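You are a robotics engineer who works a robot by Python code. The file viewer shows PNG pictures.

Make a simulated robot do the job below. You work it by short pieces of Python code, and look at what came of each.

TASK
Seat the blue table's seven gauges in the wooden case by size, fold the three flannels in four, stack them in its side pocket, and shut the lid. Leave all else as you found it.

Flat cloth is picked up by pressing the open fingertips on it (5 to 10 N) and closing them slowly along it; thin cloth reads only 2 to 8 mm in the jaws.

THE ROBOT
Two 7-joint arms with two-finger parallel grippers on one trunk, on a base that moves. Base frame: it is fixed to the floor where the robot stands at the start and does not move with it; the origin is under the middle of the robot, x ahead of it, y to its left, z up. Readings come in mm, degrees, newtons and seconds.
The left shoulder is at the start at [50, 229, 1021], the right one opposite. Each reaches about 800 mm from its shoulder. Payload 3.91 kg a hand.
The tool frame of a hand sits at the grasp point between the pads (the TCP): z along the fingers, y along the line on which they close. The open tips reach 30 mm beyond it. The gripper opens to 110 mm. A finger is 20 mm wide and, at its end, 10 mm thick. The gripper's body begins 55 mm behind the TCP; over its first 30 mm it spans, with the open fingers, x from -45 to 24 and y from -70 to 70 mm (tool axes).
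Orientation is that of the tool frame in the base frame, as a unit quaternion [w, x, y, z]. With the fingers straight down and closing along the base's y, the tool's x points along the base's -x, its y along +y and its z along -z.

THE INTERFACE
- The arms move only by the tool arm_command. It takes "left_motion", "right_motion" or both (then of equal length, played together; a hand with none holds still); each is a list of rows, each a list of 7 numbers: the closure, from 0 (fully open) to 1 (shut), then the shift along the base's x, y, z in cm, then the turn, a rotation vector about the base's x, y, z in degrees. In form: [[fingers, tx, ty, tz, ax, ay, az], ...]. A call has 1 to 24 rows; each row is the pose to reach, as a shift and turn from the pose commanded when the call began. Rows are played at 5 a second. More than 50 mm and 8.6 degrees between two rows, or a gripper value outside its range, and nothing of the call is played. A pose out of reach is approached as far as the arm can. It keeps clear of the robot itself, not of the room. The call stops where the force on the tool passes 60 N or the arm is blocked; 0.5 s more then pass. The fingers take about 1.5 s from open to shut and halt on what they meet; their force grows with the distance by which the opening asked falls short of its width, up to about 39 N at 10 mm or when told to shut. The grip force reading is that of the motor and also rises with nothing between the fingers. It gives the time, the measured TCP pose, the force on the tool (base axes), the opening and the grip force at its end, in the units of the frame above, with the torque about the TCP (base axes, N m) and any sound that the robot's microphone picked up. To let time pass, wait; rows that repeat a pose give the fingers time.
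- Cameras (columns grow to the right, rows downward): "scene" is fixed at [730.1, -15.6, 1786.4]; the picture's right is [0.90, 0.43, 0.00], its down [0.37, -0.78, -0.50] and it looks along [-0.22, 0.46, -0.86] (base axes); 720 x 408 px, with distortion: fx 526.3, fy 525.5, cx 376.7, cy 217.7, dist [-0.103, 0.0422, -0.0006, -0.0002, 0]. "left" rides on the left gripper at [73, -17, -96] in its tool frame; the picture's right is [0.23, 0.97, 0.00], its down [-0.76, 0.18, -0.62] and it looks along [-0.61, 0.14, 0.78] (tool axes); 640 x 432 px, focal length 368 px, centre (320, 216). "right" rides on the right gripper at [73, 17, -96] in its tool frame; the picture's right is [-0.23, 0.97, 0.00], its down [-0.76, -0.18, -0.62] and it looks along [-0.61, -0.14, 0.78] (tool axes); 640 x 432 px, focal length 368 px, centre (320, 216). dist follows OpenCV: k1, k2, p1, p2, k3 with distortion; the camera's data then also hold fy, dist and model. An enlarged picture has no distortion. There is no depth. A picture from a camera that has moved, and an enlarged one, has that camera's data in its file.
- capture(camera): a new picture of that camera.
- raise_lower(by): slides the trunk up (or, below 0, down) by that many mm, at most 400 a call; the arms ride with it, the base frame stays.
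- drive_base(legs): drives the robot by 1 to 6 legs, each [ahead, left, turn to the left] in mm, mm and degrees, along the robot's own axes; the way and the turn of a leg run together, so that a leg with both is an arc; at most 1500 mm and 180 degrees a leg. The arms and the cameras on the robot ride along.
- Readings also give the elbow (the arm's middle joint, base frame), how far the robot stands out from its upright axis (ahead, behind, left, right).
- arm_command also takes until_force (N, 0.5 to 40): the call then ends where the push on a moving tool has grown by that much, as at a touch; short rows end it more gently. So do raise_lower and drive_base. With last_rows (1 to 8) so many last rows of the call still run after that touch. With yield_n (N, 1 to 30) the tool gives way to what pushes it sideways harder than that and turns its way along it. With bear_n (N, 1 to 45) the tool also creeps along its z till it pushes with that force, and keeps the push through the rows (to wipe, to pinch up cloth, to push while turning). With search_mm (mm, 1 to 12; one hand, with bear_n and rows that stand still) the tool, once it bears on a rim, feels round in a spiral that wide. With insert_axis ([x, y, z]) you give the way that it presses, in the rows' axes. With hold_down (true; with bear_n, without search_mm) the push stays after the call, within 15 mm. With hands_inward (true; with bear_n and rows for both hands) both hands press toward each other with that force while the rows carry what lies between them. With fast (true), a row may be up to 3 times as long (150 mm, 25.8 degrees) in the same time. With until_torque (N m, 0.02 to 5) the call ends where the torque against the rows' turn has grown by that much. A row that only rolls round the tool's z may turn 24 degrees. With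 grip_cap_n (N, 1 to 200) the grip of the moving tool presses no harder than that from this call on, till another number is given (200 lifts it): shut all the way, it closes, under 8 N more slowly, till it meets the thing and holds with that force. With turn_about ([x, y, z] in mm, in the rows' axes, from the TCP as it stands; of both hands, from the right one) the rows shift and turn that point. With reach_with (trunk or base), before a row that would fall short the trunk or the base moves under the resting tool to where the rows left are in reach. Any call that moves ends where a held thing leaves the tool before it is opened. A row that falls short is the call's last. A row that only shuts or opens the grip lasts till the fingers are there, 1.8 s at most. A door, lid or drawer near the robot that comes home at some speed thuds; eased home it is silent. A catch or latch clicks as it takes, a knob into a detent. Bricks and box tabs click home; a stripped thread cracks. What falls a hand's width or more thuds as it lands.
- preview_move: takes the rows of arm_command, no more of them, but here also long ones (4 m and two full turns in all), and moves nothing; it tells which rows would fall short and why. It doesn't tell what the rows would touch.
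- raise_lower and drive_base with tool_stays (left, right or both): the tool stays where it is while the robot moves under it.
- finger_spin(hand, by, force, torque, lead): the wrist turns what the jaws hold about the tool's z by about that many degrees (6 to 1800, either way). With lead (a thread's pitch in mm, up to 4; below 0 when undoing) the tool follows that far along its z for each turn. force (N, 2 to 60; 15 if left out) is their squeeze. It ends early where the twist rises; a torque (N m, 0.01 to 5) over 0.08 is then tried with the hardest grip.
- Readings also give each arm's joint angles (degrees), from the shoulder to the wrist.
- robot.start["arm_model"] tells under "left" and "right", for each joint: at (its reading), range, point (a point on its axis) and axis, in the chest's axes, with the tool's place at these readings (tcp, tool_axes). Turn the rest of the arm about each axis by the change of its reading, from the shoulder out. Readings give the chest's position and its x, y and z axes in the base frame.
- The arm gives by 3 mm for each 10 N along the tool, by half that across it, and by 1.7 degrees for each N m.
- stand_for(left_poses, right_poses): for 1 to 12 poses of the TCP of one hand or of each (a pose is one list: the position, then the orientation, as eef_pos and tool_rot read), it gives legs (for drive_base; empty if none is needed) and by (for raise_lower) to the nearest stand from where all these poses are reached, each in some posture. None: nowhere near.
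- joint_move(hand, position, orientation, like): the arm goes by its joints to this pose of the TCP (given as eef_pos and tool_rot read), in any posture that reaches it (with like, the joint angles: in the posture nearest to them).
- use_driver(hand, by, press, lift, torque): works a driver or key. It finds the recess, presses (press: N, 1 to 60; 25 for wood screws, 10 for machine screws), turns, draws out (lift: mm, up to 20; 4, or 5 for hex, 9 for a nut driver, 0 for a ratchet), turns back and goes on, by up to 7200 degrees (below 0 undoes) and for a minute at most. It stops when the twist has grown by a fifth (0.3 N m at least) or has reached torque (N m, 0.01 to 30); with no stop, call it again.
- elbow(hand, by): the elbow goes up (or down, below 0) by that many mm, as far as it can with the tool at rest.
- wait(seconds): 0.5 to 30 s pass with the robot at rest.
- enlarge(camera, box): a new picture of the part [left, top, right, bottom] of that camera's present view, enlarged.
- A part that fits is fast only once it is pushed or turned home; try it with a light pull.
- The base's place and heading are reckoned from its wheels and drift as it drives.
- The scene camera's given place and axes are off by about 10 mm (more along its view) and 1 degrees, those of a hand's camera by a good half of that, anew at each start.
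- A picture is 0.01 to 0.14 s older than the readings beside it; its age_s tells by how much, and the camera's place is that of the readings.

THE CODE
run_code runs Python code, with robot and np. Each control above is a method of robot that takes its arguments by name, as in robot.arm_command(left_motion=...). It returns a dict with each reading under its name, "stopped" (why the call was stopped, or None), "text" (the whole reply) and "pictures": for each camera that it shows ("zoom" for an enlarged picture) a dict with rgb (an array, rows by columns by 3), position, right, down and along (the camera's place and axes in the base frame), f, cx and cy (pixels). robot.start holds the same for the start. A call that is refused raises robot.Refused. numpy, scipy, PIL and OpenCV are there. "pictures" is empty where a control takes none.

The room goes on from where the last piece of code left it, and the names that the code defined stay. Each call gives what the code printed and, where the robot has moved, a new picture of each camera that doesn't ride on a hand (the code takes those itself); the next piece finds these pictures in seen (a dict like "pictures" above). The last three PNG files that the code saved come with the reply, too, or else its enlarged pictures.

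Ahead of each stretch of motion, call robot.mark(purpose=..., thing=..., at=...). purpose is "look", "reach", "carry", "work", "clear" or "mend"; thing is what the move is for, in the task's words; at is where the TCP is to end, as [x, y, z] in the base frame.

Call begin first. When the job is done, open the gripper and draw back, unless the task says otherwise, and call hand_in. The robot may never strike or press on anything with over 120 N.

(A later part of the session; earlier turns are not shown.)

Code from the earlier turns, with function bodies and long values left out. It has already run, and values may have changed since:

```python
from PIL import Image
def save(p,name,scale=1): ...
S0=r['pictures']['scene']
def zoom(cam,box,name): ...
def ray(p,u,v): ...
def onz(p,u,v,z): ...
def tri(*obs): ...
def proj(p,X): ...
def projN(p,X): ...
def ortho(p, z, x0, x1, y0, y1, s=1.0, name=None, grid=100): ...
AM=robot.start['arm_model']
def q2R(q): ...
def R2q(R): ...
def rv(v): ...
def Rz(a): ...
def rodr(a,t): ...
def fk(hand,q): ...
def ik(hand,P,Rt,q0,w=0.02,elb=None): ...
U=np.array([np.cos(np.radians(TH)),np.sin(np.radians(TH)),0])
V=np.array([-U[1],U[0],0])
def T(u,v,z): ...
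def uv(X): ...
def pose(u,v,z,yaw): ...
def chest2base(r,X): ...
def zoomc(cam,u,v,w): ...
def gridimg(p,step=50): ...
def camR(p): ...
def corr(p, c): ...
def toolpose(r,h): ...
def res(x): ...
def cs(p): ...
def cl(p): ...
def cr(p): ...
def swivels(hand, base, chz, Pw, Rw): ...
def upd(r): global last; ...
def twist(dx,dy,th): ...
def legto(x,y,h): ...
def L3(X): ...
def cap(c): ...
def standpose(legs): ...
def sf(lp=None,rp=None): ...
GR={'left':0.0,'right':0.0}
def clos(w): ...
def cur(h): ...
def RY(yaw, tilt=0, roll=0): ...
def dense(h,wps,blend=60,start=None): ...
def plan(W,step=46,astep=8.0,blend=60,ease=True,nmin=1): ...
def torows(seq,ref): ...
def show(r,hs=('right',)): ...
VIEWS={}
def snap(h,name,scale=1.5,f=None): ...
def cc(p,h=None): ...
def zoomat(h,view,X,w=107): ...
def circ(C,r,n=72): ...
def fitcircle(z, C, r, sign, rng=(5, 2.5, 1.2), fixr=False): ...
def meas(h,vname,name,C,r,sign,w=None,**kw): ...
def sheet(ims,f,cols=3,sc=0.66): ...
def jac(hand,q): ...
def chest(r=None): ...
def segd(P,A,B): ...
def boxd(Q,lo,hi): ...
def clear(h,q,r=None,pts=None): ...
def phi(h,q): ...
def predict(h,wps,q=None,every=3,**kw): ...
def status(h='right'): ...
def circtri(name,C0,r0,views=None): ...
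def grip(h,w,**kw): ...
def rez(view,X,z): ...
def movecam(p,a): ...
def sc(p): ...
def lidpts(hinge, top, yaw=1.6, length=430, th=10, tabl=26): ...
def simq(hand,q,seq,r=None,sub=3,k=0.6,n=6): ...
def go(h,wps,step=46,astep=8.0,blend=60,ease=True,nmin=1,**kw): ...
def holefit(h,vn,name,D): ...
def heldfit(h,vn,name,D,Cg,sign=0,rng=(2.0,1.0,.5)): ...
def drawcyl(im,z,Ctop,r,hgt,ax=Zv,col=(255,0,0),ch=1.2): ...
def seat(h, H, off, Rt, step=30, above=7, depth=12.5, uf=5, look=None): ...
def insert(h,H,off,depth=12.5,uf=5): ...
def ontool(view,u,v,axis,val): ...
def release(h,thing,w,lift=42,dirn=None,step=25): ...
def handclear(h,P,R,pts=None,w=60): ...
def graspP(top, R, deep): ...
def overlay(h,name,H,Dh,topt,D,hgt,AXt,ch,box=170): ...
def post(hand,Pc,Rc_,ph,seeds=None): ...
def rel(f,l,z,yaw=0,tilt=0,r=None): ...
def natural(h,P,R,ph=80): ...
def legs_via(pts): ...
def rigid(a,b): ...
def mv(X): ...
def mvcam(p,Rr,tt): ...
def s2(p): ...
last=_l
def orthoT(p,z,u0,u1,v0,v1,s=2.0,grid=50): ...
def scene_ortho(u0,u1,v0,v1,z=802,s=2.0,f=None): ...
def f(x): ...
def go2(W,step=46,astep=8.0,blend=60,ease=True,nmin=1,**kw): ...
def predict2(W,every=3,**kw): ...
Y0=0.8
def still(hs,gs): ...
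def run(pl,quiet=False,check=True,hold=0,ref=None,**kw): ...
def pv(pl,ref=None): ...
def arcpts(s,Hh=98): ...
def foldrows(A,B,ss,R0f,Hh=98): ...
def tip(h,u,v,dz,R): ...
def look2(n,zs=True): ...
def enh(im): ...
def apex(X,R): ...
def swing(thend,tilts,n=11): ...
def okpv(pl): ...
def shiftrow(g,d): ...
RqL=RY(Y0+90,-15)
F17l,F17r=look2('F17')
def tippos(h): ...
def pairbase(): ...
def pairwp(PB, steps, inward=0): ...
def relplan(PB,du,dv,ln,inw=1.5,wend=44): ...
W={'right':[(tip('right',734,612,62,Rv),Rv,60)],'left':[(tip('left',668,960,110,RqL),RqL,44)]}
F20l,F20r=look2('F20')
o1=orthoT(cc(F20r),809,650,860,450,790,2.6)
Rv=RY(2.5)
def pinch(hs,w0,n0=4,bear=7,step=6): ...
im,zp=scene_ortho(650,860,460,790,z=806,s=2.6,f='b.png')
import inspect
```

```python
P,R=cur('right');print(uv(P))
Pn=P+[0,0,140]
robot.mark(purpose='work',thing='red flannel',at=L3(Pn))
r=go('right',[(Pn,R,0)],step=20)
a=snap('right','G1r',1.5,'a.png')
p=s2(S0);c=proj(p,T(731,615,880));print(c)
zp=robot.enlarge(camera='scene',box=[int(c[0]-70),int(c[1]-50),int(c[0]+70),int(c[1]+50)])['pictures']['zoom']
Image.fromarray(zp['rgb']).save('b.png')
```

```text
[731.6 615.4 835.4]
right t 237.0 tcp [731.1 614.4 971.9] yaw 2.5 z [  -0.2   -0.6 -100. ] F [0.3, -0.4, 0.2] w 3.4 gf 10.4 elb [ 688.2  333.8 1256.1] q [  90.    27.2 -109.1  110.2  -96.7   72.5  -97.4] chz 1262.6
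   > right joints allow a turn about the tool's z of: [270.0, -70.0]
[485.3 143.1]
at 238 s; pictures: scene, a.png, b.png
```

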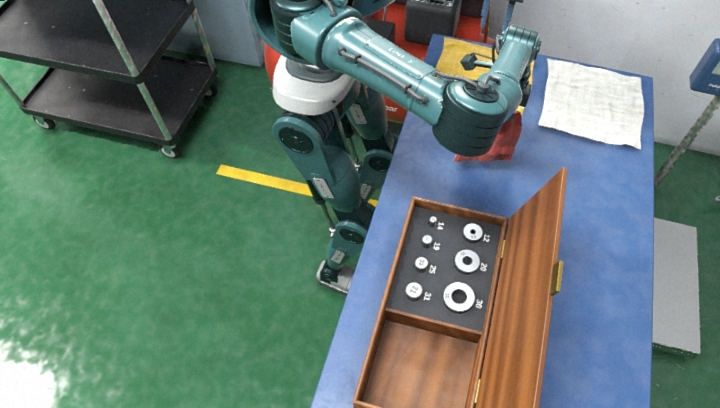

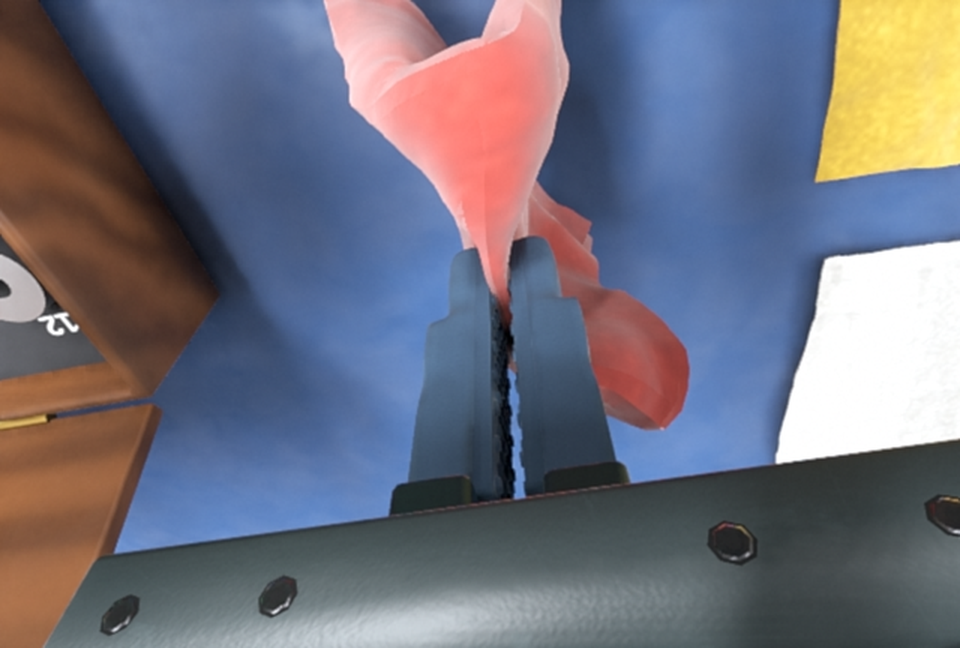

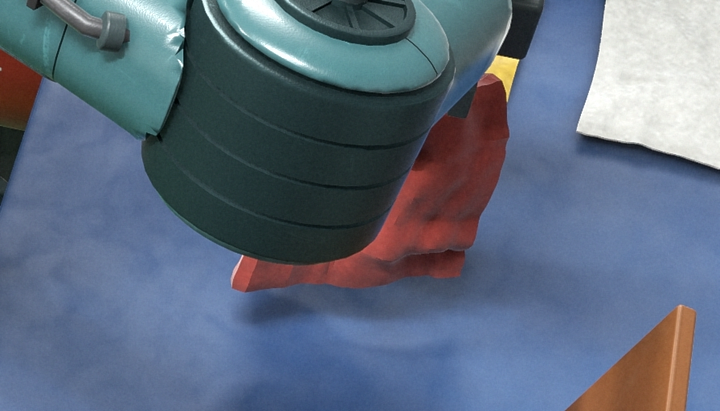

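```python
z1=robot.enlarge(camera='right',box=[190,0,470,200])['pictures']['zoom'];Image.fromarray(z1['rgb']).resize((1120,800)).save('a.png')
z2=robot.enlarge(camera='right',box=[300,100,500,300])['pictures']['zoom'];Image.fromarray(z2['rgb']).save('b.png')
l=snap('left','G1l',1.5,'c.png')
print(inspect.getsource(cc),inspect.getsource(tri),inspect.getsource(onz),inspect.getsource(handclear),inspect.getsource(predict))
```

```text
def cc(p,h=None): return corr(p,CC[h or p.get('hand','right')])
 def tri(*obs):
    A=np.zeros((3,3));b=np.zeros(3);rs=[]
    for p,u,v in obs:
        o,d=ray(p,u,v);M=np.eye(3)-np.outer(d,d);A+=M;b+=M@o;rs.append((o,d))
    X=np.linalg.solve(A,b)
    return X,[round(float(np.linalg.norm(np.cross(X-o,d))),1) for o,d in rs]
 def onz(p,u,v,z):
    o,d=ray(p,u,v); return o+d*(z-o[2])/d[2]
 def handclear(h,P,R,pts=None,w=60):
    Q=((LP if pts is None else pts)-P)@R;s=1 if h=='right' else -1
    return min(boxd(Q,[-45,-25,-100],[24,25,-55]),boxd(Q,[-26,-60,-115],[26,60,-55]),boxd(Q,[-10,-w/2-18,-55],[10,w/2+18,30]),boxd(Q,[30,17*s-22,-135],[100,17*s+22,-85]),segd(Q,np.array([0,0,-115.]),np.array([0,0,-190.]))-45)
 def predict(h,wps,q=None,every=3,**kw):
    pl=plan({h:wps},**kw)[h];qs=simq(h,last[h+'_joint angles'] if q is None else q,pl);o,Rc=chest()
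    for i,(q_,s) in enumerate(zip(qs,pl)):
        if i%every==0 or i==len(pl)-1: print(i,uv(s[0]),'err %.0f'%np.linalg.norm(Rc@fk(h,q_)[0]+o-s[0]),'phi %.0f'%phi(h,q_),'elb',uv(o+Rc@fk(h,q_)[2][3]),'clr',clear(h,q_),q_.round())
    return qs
at 239 s; pictures: a.png, b.png, c.png
```

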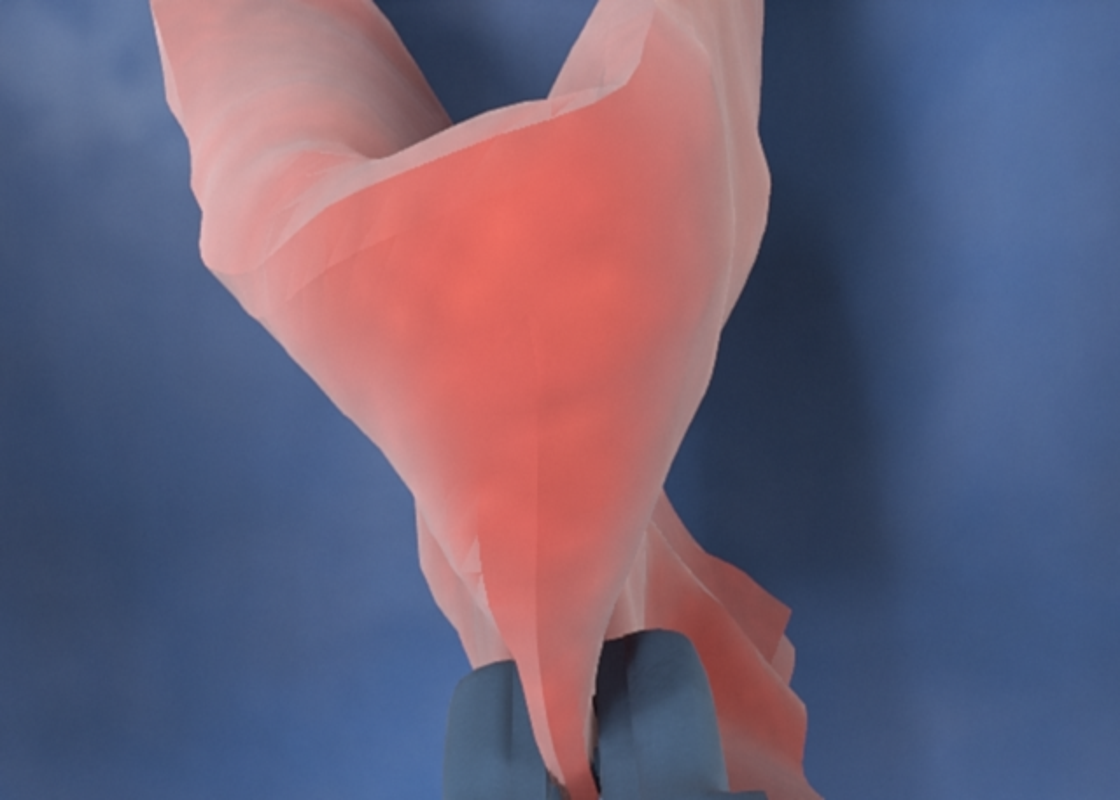

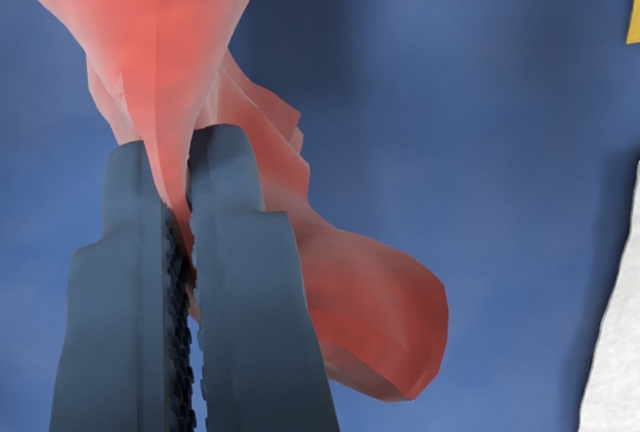

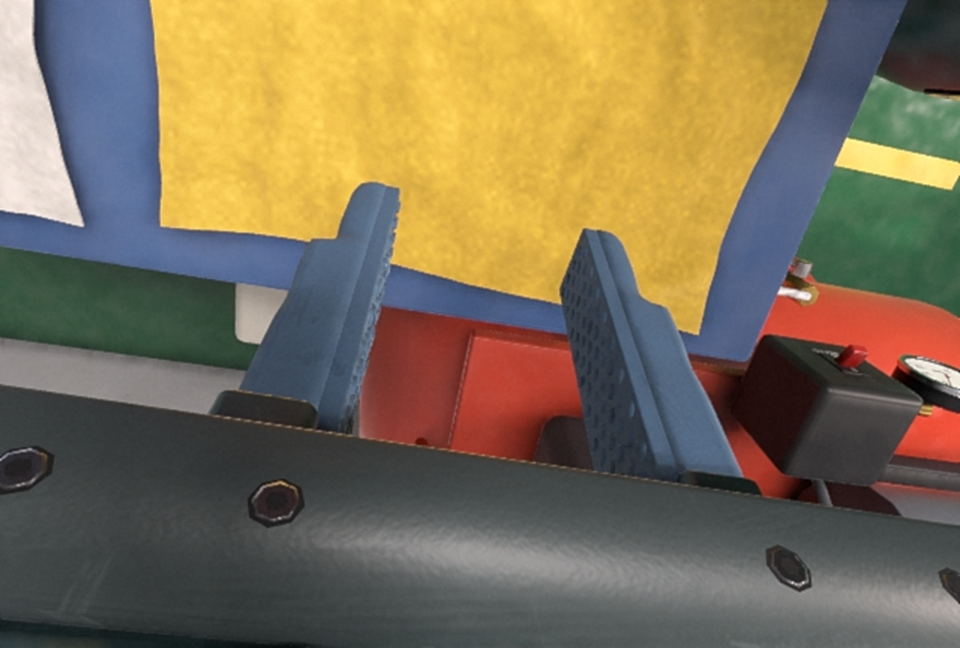

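```python
import time
R0=RY(Y0)
wps=[(T(722,560,1045),RY(1.5),0),(T(712,200,1048),R0,0),(T(712,70,1030),R0,0),(T(712,25,960),R0,0),(T(712,100,890),RY(Y0,0,10),0),(T(712,150,850),RY(Y0,0,18),0)]
qs=predict('right',wps,every=2)
print(RY(Y0,0,18)@[0,0,1],uv(RY(Y0,0,18)@[0,0,100]))
im1,_=scene_ortho(590,840,-30,260,z=886,s=2.5);im2,_=scene_ortho(590,840,-30,260,z=809,s=2.5)
Image.fromarray(np.hstack([im1,im2])).save('a.png')
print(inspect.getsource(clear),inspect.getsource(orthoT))
```

```text
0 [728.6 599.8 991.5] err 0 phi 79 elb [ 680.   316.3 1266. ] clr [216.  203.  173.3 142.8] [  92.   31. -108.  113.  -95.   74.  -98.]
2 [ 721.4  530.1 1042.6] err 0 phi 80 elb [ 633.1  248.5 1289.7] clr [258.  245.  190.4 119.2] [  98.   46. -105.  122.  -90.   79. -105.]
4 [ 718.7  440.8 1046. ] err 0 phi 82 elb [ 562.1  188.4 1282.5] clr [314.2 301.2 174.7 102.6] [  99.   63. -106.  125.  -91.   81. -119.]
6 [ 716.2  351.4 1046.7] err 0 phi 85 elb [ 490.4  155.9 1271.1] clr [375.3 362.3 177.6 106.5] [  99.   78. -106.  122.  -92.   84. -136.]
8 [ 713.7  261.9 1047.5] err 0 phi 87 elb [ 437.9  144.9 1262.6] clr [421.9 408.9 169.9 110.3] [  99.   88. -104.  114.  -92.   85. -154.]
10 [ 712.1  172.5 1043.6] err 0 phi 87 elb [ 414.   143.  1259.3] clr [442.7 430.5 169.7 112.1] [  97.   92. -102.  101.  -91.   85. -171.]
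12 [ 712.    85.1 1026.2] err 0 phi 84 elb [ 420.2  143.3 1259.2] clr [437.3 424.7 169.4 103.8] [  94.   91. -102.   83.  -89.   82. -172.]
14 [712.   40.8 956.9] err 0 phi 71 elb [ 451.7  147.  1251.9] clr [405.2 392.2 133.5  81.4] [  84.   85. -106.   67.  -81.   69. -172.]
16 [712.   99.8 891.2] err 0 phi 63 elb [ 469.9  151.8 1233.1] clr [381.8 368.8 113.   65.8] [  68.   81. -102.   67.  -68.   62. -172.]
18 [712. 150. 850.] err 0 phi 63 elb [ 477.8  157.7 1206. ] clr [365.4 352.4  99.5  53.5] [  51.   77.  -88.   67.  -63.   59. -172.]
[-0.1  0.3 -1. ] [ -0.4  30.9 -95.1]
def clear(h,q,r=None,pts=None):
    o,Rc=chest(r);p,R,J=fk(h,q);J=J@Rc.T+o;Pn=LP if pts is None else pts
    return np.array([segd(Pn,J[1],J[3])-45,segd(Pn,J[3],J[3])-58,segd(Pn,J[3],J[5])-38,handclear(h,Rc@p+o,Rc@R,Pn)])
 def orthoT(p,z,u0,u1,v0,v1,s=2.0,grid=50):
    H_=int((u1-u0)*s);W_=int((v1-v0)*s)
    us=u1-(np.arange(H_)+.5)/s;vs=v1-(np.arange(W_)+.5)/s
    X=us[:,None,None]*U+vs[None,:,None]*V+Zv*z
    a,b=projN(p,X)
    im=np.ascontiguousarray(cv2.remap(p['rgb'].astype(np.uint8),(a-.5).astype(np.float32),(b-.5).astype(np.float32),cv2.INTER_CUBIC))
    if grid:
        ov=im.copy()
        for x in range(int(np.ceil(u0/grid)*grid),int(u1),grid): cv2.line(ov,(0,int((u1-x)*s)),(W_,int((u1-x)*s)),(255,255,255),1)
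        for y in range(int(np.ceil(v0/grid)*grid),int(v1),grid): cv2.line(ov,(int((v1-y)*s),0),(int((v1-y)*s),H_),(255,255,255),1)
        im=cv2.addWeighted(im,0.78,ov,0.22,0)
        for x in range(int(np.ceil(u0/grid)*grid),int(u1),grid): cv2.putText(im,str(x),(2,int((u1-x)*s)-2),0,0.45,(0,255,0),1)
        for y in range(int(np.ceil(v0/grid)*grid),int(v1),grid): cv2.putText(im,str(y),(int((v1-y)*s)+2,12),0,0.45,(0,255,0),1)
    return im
at 239 s; pictures: a.png
```

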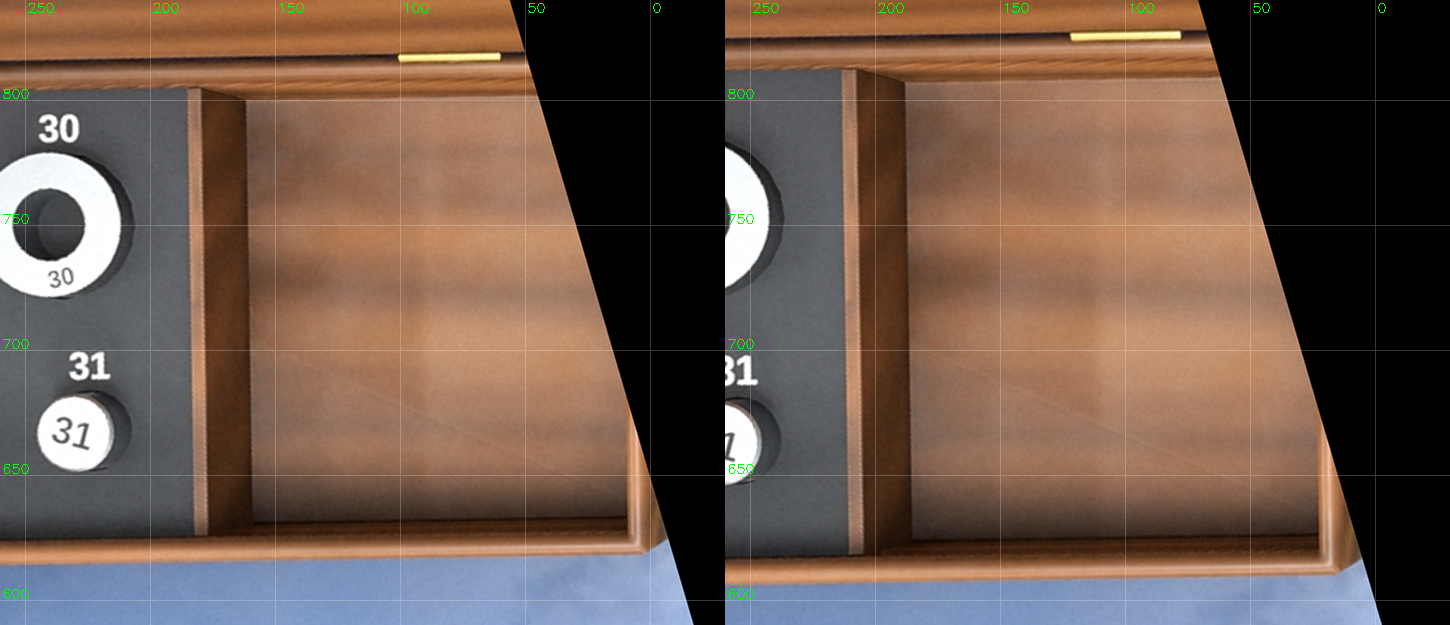

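```python
def tp(u,v,z,R): return T(u,v,z)-R@[0,0,30]
def RL(ln,yaw=Y0,tilt=0): return rv(-U*ln)@RY(yaw,tilt)
print(uv(RL(18)@[0,0,100]))
wps=[(T(722,560,1045),RY(1.5),0),(T(712,200,1048),R0,0),(T(712,70,1030),R0,0),(tp(712,25,925,RL(0)),RL(0),0),(tp(712,70,890,RL(5)),RL(5),0),(tp(712,143,822,RL(18)),RL(18),0)]
pl=plan({'right':wps});print(len(pl['right']))
print(robot.preview_move(right_motion=torows(pl['right'],cur('right')))['text'])
qs=predict('right',wps,every=2)
```

```text
[ -0.  -30.9 -95.1]
19
right hand would fall short: row 12, 13, 14, 15, 16, 17, 19 (row 12: joint 7 at its end (1 is at the shoulder); short by 39.0 mm and 0.0 degrees; another posture of the arm reaches the last pose; with reach_with the robot looks for a place from which the rows are in reach)
0 [728.6 599.7 991.6] err 0 phi 79 elb [ 679.9  316.2 1266.1] clr [216.1 203.1 173.3 142.8] [  92.   31. -108.  113.  -95.   74.  -98.]
2 [ 721.4  529.6 1042.7] err 0 phi 80 elb [ 632.7  248.  1289.8] clr [258.3 245.3 190.3 119. ] [  98.   46. -105.  122.  -90.   79. -105.]
4 [ 718.7  439.9 1046. ] err 0 phi 83 elb [ 561.4  187.9 1282.4] clr [314.9 301.9 174.7 102.6] [  99.   63. -106.  125.  -91.   81. -119.]
6 [ 716.2  350.  1046.8] err 0 phi 85 elb [ 489.4  155.6 1270.9] clr [376.2 363.2 177.7 106.5] [  99.   78. -106.  122.  -92.   84. -137.]
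8 [ 713.7  260.1 1047.5] err 0 phi 87 elb [ 437.1  144.8 1262.5] clr [422.6 409.6 169.8 110.4] [  99.   88. -104.  113.  -92.   85. -154.]
10 [ 712.1  170.4 1043.3] err 0 phi 87 elb [ 413.8  143.  1259.3] clr [442.9 430.7 169.8 112.1] [  97.   92. -102.  100.  -91.   85. -172.]
12 [ 712.    82.9 1024.6] err 0 phi 83 elb [ 420.9  143.4 1259.2] clr [436.7 424.  168.4 103.2] [  94.   91. -102.   82.  -89.   81. -172.]
14 [712.   37.5 953.4] err 0 phi 70 elb [ 452.9  147.3 1251.3] clr [403.9 390.9 132.2  80.5] [  83.   85. -107.   67.  -82.   68. -172.]
16 [712.  103.1 893.3] err 0 phi 65 elb [ 459.3  148.8 1242.9] clr [395.1 382.1 113.2  70.9] [  76.   83. -109.   84. -100.   58. -172.]
18 [712.  152.3 850.5] err 0 phi 62 elb [ 488.9  157.7 1225.6] clr [361.  348.   98.9  57.4] [  70.   77. -111.   91. -117.   58. -150.]
at 239 s; pictures: scene
```

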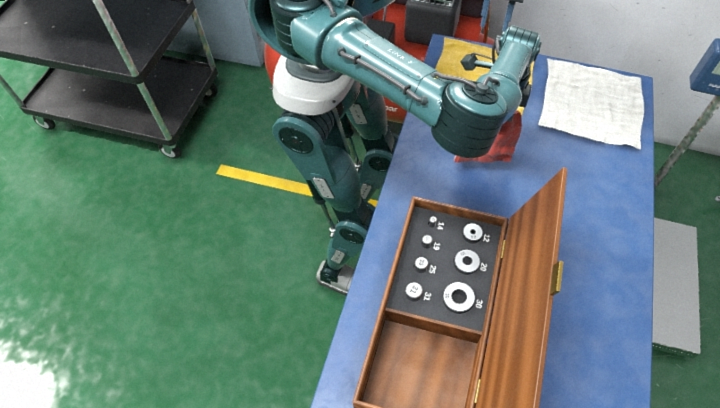

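```python
print(AM['right']['range'])
o,Rc=chest()
poses=[('now',cur('right')),('above',(T(712,70,1030),R0)),('touch',(tp(712,22,915,RL(0)),RL(0))),('mid',(tp(712,70,890,RL(5)),RL(5))),('end',(tp(712,143,822,RL(18)),RL(18)))]
for nm,(P,R) in poses:
    for ph in (80,65,55,45):
        D,oo=post('right',Rc.T@(P-o),Rc.T@R,ph,seeds=([80,80,-105,80,-85,70,-165],[90,30,-108,110,-95,74,-98]))
        print(nm,ph,[ (np.round(x[0]) if isinstance(x,tuple) else np.round(x)) for x in oo][:2])
```

```text
[[-66.0, 170.0], [-23.0, 147.0], [-147.0, 147.0], [2.0, 144.0], [-164.0, 164.0], [-115.0, 115.0], [-172.0, 172.0]]
now 80 [array([  89.,   28., -108.,  110.,  -98.,   74.,  -98.])]
now 65 [array([ 101.,   23., -122.,  110.,  -89.,   61.,  -97.])]
now 55 [array([ 108.,   18., -130.,  110.,  -84.,   53.,  -97.])]
now 45 [array([ 114.,   12., -137.,  110.,  -77.,   45.,  -99.])]
above 80 []
above 65 []
above 55 []
above 45 []
touch 80 []
touch 65 []
touch 55 []
touch 45 []
mid 80 []
mid 65 []
mid 55 []
mid 45 []
end 80 [array([  20.,   74.,  -49.,   91., -126.,   69., -158.])]
end 65 [array([  62.,   77., -100.,   91., -118.,   60., -151.])]
end 55 [array([  87.,   74., -132.,   91., -113.,   53., -148.])]
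end 45 []
at 239 s; pictures: none, as the robot has not moved
```

```python
def onv(p,a,b,v):
    o_,d=ray(p,a,b);return uv(o_+d*(v-o_@V)/(d@V))
zz=s2(zp);print(zp['rgb'].shape)
for nm,px in dict(nearbot=(233,290),midbot=(385,285),farbot=(462,277),farbot2=(473,247),fartop=(497,75)).items():
    print(nm,[onv(zz,*px,v) for v in (595,615,635)])
Y2=Y0-180;R2=RY(Y2)
wps=[(T(722,570,1040),RY(-25),0),(T(708,380,1048),RY(-95),0),(T(702,170,1046),RY(-165),0),(T(700,70,1025),R2,0),(tp(700,25,925,RL(0,Y2)),RL(0,Y2),0),(tp(700,70,890,RL(5,Y2)),RL(5,Y2),0),(tp(700,143,822,RL(18,Y2)),RL(18,Y2),0)]
pl=plan({'right':wps});print(len(pl['right']))
print(robot.preview_move(right_motion=torows(pl['right'][1::2]+[pl['right'][-1]],cur('right')))['text'])
qs=predict('right',wps,every=2)
```

```text
(411, 720, 3)
nearbot [array([674.4, 595. , 810.2]), array([673.3, 615. , 783.8]), array([672.2, 635. , 757.3])]
midbot [array([756. , 595. , 845.5]), array([757.1, 615. , 820. ]), array([758.2, 635. , 794.5])]
farbot [array([794.2, 595. , 867.1]), array([796.3, 615. , 842.2]), array([798.4, 635. , 817.2])]
farbot2 [array([794.4, 595. , 893.7]), array([796.5, 615. , 869.5]), array([798.7, 635. , 845.2])]
fartop [array([ 778. ,  595. , 1022.5]), array([ 779.7,  615. , 1001.7]), array([781.4, 635. , 980.9])]
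30
right hand would fall short: row 12 (row 12: joint 7 at its end (1 is at the shoulder); short by 50.0 mm and 187.0 degrees; another posture of the arm reaches the last pose; with reach_with the robot looks for a place from which the rows are in reach)
0 [729.7 607.5 982.5] err 0 phi 79 elb [ 683.9  324.6 1260. ] clr [210.2 197.2 169.4 147.7] [  91.   29. -108.  112.  -96.   74.  -93.]
2 [ 724.5  580.5 1019.5] err 0 phi 80 elb [ 667.1  293.4 1276.5] clr [227.1 214.1 186.2 147.4] [  94.   36. -105.  117.  -93.   77.  -80.]
4 [ 720.4  544.6 1037.7] err 0 phi 81 elb [ 643.1  259.5 1283.3] clr [246.5 233.5 191.6 135.3] [  96.   43. -104.  121.  -91.   79.  -68.]
6 [ 717.3  506.2 1042.7] err 0 phi 82 elb [ 614.3  228.2 1282.5] clr [269.3 256.3 185.  113.9] [  97.   51. -104.  124.  -91.   81.  -58.]
8 [ 714.2  463.9 1044.5] err 0 phi 83 elb [ 579.   199.1 1278.7] clr [297.6 284.6 178.6  91.5] [  97.   60. -104.  126.  -92.   82.  -49.]
10 [ 711.1  421.6 1046.2] err 0 phi 84 elb [ 541.5  176.4 1274.1] clr [328.9 315.9 180.1  83.6] [  97.   68. -103.  126.  -92.   83.  -41.]
12 [ 708.6  379.2 1047.2] err 0 phi 86 elb [ 504.9  160.6 1269.3] clr [360.9 347.9 183.   87.1] [  96.   75. -102.  125.  -92.   84.  -34.]
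14 [ 706.7  332.6 1047.5] err 0 phi 87 elb [ 469.3  150.3 1264.9] clr [393.  380.  185.   90.1] [  96.   82. -101.  122.  -92.   85.  -28.]
16 [ 705.3  285.8 1047.1] err 0 phi 87 elb [ 440.8  145.3 1261.9] clr [419.  406.  179.2  86.4] [  95.   87. -100.  118.  -92.   85.  -22.]
18 [ 704.   239.1 1046.7] err 0 phi 87 elb [ 420.1  143.3 1260.5] clr [437.7 425.2 176.5  76.1] [ 93.  91. -98. 113. -92.  86. -16.]
20 [ 702.7  193.4 1045.2] err 0 phi 87 elb [ 407.5  142.8 1260.2] clr [448.5 437.  177.2  69.6] [ 92.  94. -97. 106. -91.  85.  -9.]
22 [ 701.1  126.4 1036.8] err 0 phi 86 elb [ 402.9  142.7 1260.3] clr [452.  441.3 183.6  75.3] [ 90.  94. -96.  94. -90.  84.  -8.]
24 [700.   50.3 994.1] err 0 phi 78 elb [ 423.9  143.6 1257.6] clr [433.4 420.6 160.7  67.2] [  85.   90. -100.   75.  -86.   76.  -16.]
26 [700.   68.9 921.8] err 0 phi 68 elb [ 440.3  145.5 1249.3] clr [415.4 402.4 133.7  47.2] [  77.   87. -105.   78.  -89.   62.   -8.]
28 [700.  137.1 863.8] err 0 phi 63 elb [ 467.2  151.2 1233.3] clr [384.5 371.5 114.9  29.7] [  70.   81. -108.   92. -113.   57.   24.]
29 [700.  152.3 850.5] err 0 phi 62 elb [ 478.   154.6 1225.8] clr [371.7 358.7 110.3  25.1] [  67.   79. -108.   93. -118.   58.   30.]
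at 239 s; pictures: scene
```

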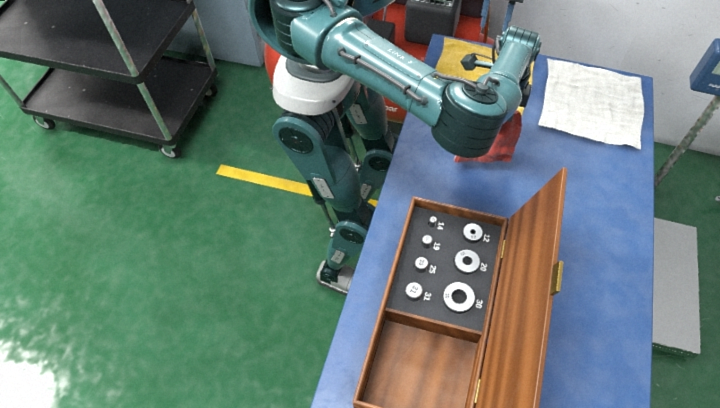

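```python
g=cc(VIEWS['G1r'])
def trip(a,b): 
    X,e=tri((zz,*a),(g,b[0]/1.5,b[1]/1.5));return uv(X),e
print('fartop',trip((497,75),(662,428)),trip((508,100),(688,375)))
print('farbot',trip((462,277),(588,220)),trip((473,247),(590,250)),trip((473,247),(588,220)),trip((462,277),(465,245)),trip((473,247),(465,245)))
c=proj(p,T(740,615,880))
zq=robot.enlarge(camera='scene',box=[440,90,540,175])['pictures']['zoom']
Image.fromarray(gridimg(zq)).resize((1200,1020)).save('a.png');print(zq['rgb'].shape)
```

```text
fartop (array([781.9, 652.2, 959.8]), [2.5, 2.5]) (array([793.2, 667.6, 928.5]), [1.6, 1.6])
farbot (array([799.9, 650.9, 797. ]), [0.3, 0.3]) (array([799.4, 647.8, 828.8]), [0.9, 0.9]) (array([795.6, 652.5, 816.8]), [7.0, 7.0]) (array([784. , 596.2, 853.6]), [13.3, 13.3]) (array([780.4, 600.5, 870.5]), [18.7, 18.7])
(411, 720, 3)
at 239 s; pictures: a.png
```

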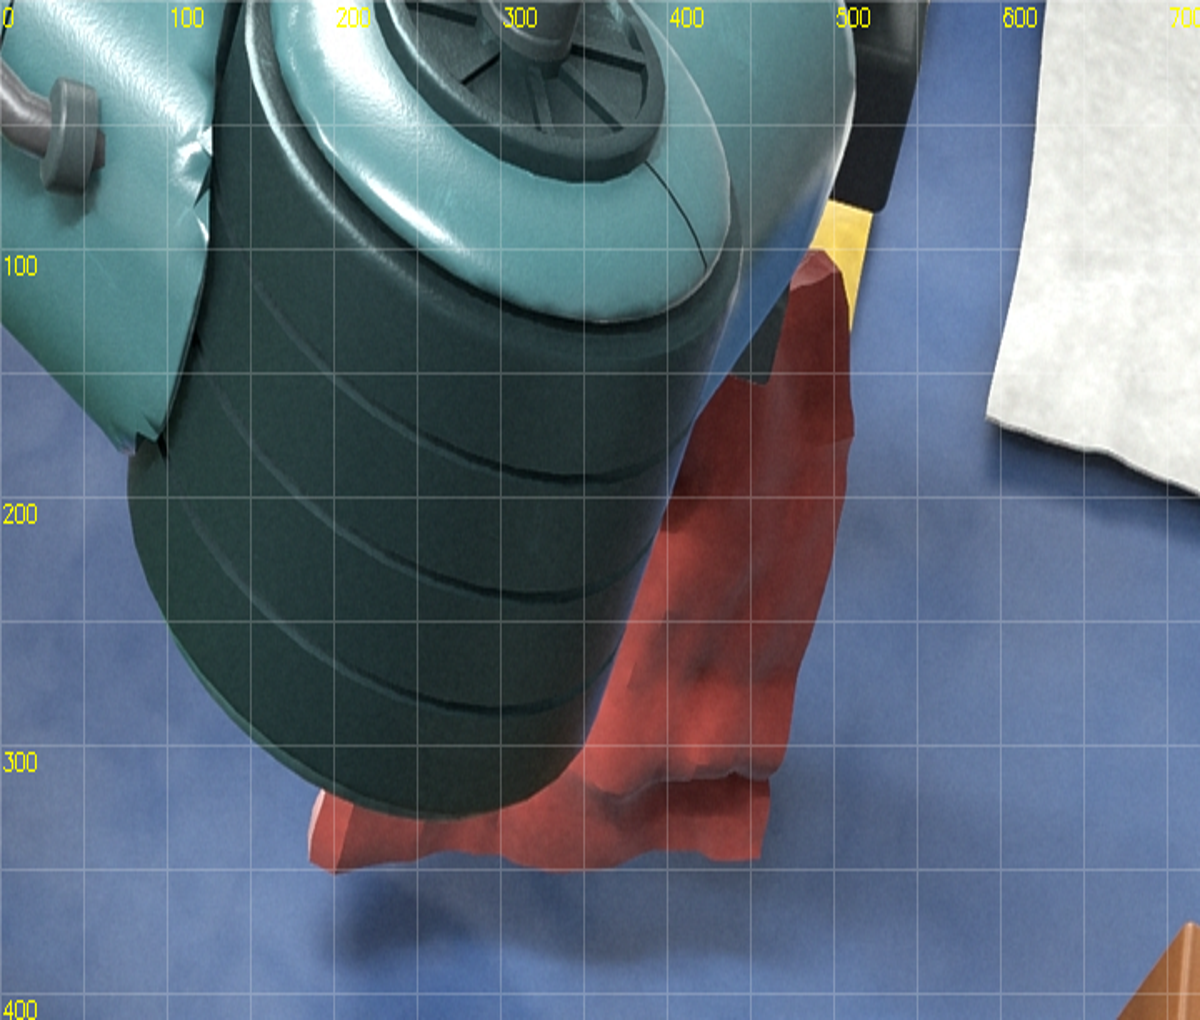

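```python
wps=[(T(724,585,1040),RY(-20),0),(T(708,380,1052),RY(-95),0),(T(702,170,1048),RY(-165),0),(T(700,72,1022),R2,0)]
robot.mark(purpose='carry',thing='red flannel',at=L3(wps[-1][0]))
r=go('right',wps,step=40)
a=snap('right','G2r',1.5,'a.png');status('right')
zq=robot.enlarge(camera='scene',box=[330,270,530,408])['pictures']['zoom']
Image.fromarray(gridimg(zq)).save('b.png')
```

```text
right t 244.8 tcp [ 700.1   71.8 1022.2] yaw -179.6 z [   0.2   -0.4 -100. ] F [0.5, -0.9, 0.4] w 3.4 gf 9.9 elb [ 410.9  142.8 1257. ] q [ 100.2   92.9 -108.8   82.   -89.5   81.3  -10.2] chz 1262.5
   > right joints allow a turn about the tool's z of: [180.0, -160.0]
phi 84 clr [444.7 432.6 176.5  74.9]
at 246 s; pictures: scene, a.png, b.png
```

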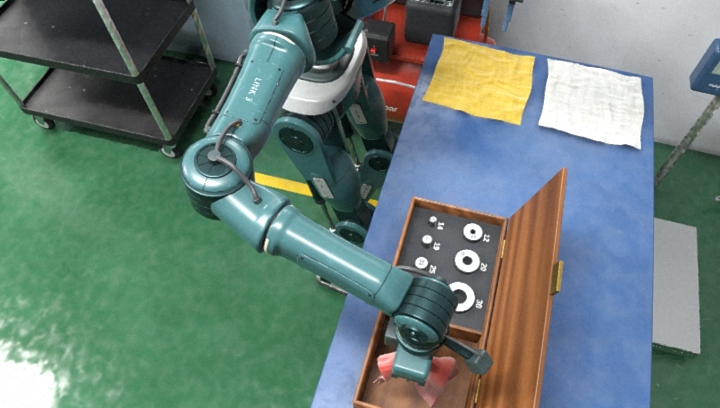

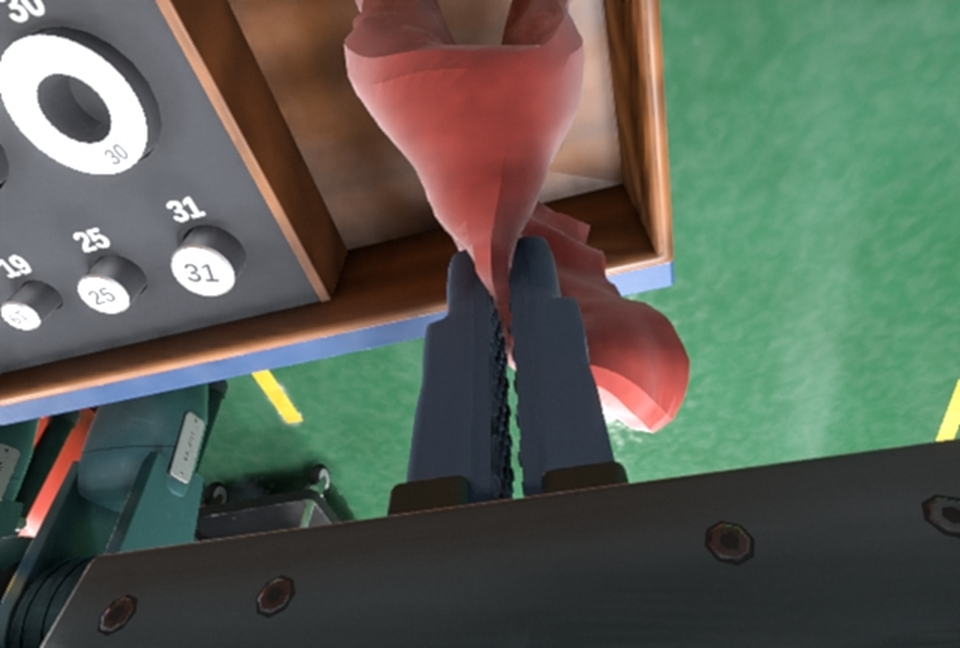

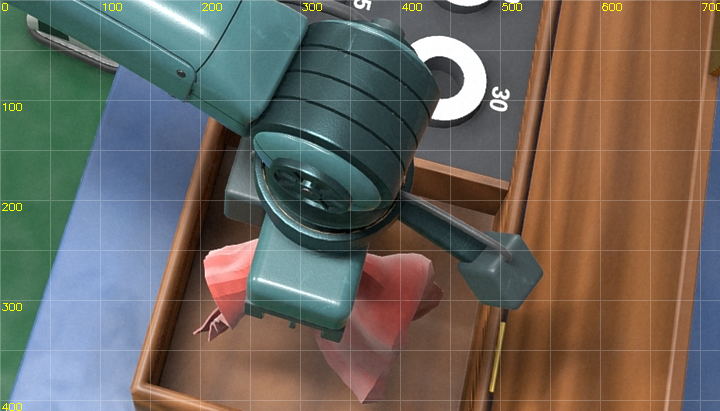

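```python
g=cc(VIEWS['G2r'])
for nm,px,z in [('floor FR corner',(624,184),809),('floor F-div corner',(348,249),809),('div top front',(331,296),860),('div top far',(177,10),860),('wall inner top corner',(656,255),886),('right wall inner top far',(643,5),886),('outer corner',(675,265),884),('g31',(204,267),879),('r30',(73,103),871)]:
    print(nm,uv(onz(g,px[0]/1.5,px[1]/1.5,z)))
zs=s2(zq)
def trip2(a,b): 
    X,e=tri((zs,*a),(g,b[0]/1.5,b[1]/1.5));return uv(X),e
print('near bottom',trip2((195,335),(588,222)),trip2((207,260),(655,430)))
for z in(860,880,900,950,990):print(z,uv(onz(zs,365,402,z)),uv(onz(zs,442,296,z)),uv(onz(zs,195,335,z)),uv(onz(zs,430,258,z)))
print('cam corners',[uv(onz(zs,*q_,1130)) for q_ in((543,268),(520,235),(505,310),(465,265))])
z1=robot.enlarge(camera='scene',box=[360,330,480,408])['pictures']['zoom'];Image.fromarray(z1['rgb']).resize((1200,700)).save('a.png')
```

```text
floor FR corner [627.6   9.8 809. ]
floor F-div corner [624.1 184.1 809. ]
div top front [623.6 184.3 860. ]
div top far [770.9 188.8 860. ]
wall inner top corner [625.8  10.2 886. ]
right wall inner top far [733.8  10.4 886. ]
outer corner [616.5   0.9 884. ]
g31 [666.8 230.1 879. ]
r30 [750.4 246.3 871. ]
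near bottom (array([646.2,  41.5, 880.3]), [2.5, 2.5]) (array([ 652.9,   46.4, 1015.6]), [6.6, 6.6])
860 [750.3  39.3 860. ] [780.9 112.6 860. ] [643.3  48.  860. ] [769.1 133.3 860. ]
880 [749.6  35.3 880. ] [779.6 107.  880. ] [644.8  43.8 880. ] [767.9 127.2 880. ]
900 [748.8  31.2 900. ] [778.2 101.4 900. ] [646.4  39.5 900. ] [766.8 121.2 900. ]
950 [747.  21. 950.] [774.7  87.3 950. ] [650.2  28.9 950. ] [763.9 106.  950. ]
990 [745.5  12.9 990. ] [771.9  76.  990. ] [653.3  20.4 990. ] [761.6  93.8 990. ]
cam corners [array([ 801.9,   60.9, 1130. ]), array([ 789.7,   72.5, 1130. ]), array([ 789.4,   38.4, 1130. ]), array([ 769. ,   52.6, 1130. ])]
at 246 s; pictures: a.png
```

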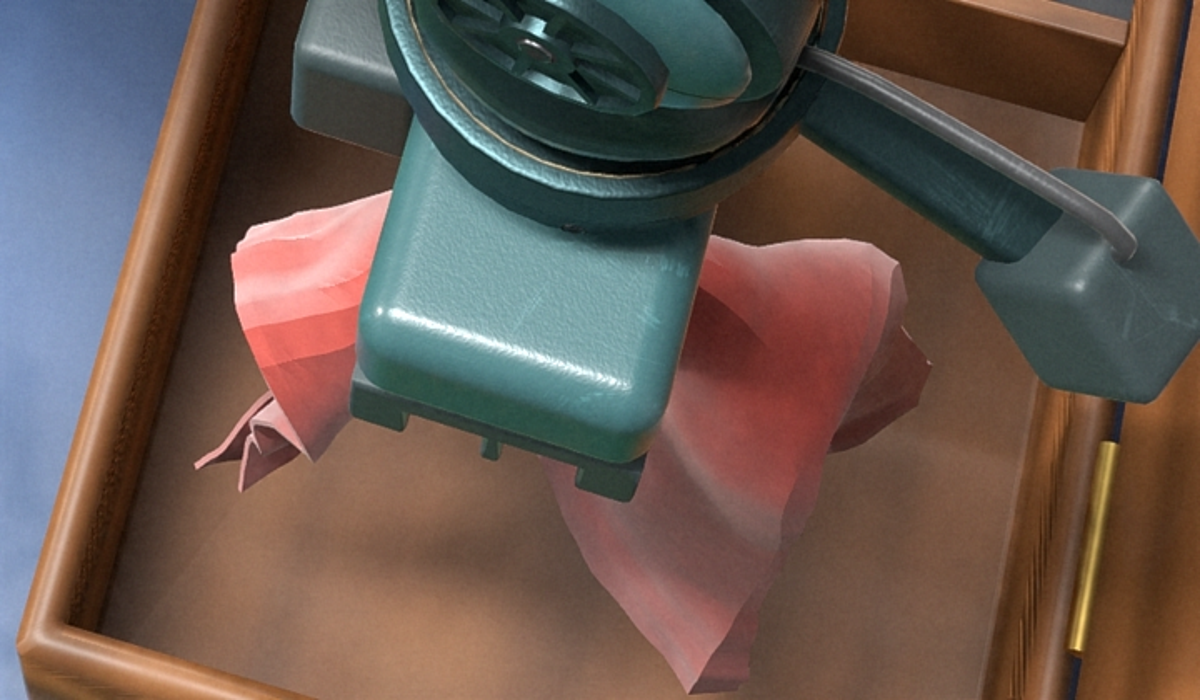

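```python
def lay(u,pts,yaw=Y2,w=0): return [(tp(u,v,z,RL(ln,yaw)),RL(ln,yaw),w) for v,z,ln in pts]
pts=[(58,950,0),(10,930,0),(11,917,0),(35,910,2),(62,897,5),(90,875,8),(118,850,11),(140,831,12),(147,823,12)]
wps=lay(701,pts)
pl=plan({'right':wps},step=17,blend=12);print(len(pl['right']))
robot.mark(purpose='carry',thing='red flannel',at=L3(wps[-1][0]))
r=run(pl)
a=snap('right','G3r',1.5,'a.png')
z1=robot.enlarge(camera='scene',box=[350,310,490,408])['pictures']['zoom'];Image.fromarray(z1['rgb']).resize((1200,700)).save('b.png')
```

```text
18
right t 250.0 tcp [701.2 153.6 851.8] yaw -178.8 z [  0.3 -20.4 -97.9] F [0.7, -0.6, 0.4] w 3.4 gf 10.0 elb [ 482.   154.9 1241. ] q [  81.7   78.4 -124.3   90.7 -107.5   51.5   23.4] chz 1263.5
   > right joints allow a turn about the tool's z of: [150.0, -190.0]
at 250 s; pictures: scene, a.png, b.png
```

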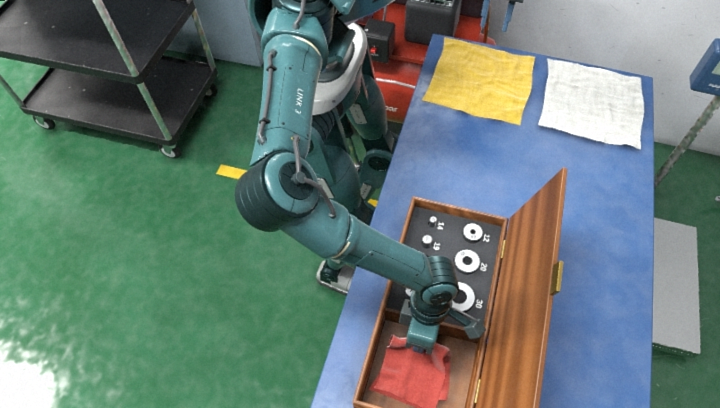

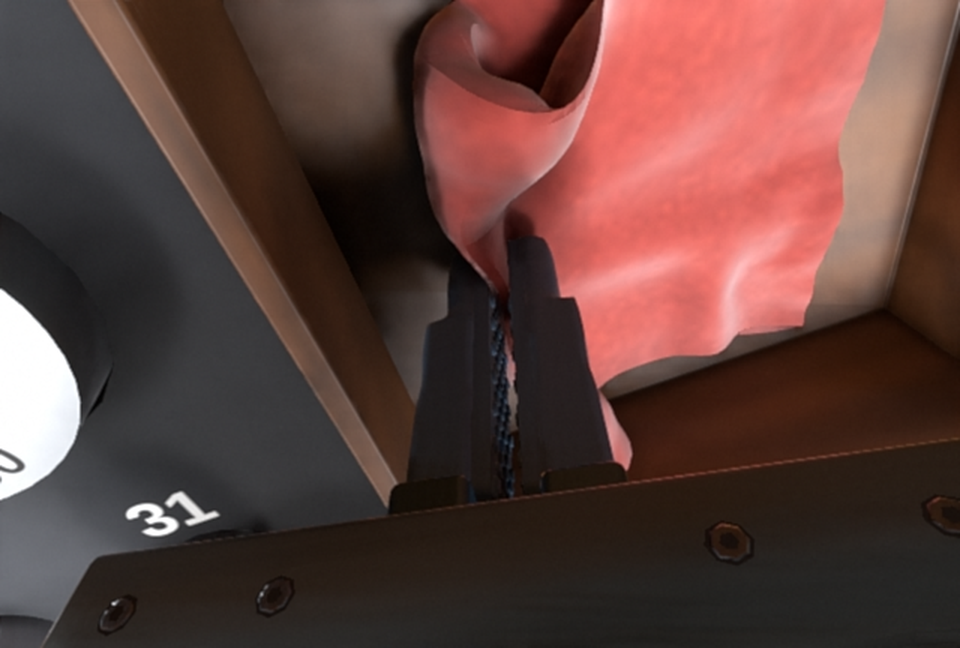

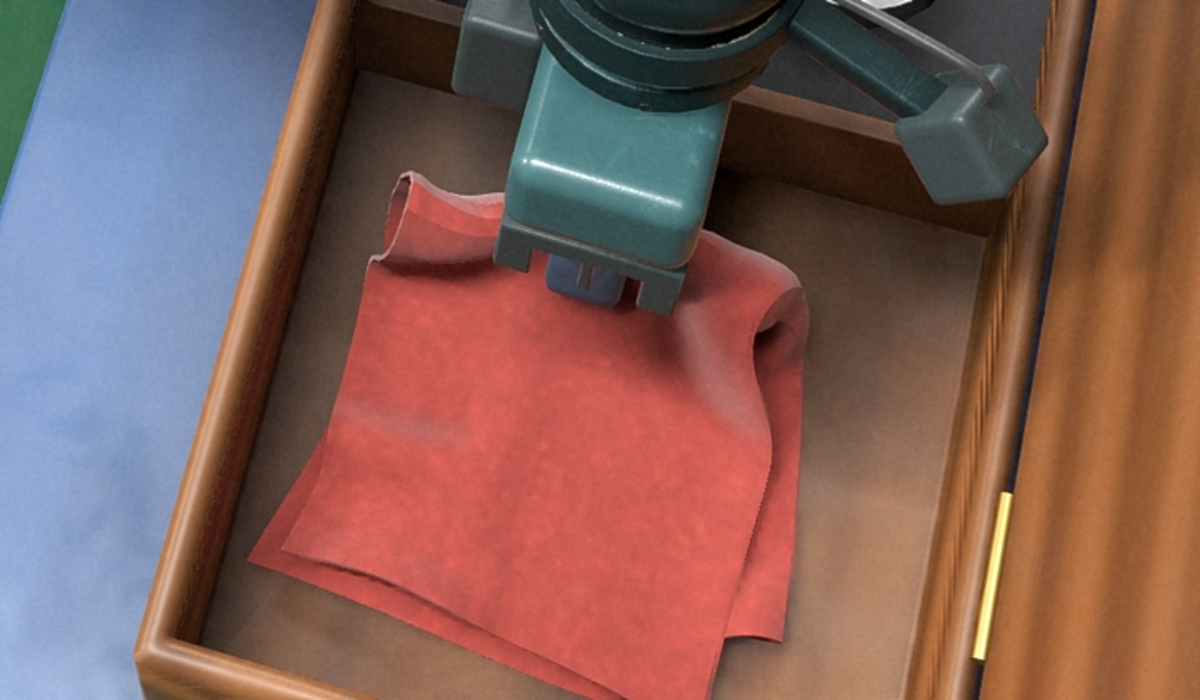

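```python
def relrows(u,seq,yaw=Y2): return {'right':[(tp(u,v,z,RL(ln,yaw)),RL(ln,yaw),clos(w)) for v,z,ln,w in seq]}
seq=[(147,824,12,12),(147,826,11,19),(150,838,9,20),(156,853,6,20),(164,872,4,22),(166,905,2,30),(160,945,0,38),(150,965,0,42)]
pl=relrows(701,seq)
robot.mark(purpose='clear',thing='red flannel',at=L3(pl['right'][-1][0]))
r=run(pl)
a=snap('right','G4r',1.5,'a.png')
z1=robot.enlarge(camera='scene',box=[350,310,490,408])['pictures']['zoom'];Image.fromarray(z1['rgb']).resize((1200,700)).save('b.png')
```

```text
right t 252.2 tcp [700.8 150.8 995.8] yaw -179.1 z [  -0.4   -0.6 -100. ] F [0.4, -0.1, 0.5] w 42.2 gf 0.0 elb [ 409.9  143.3 1258. ] q [  93.9   93.  -107.8   97.3  -92.3   76.6    4.9] chz 1263.5
   > right joints allow a turn about the tool's z of: [160.0, -170.0]
at 252 s; pictures: scene, a.png, b.png
```

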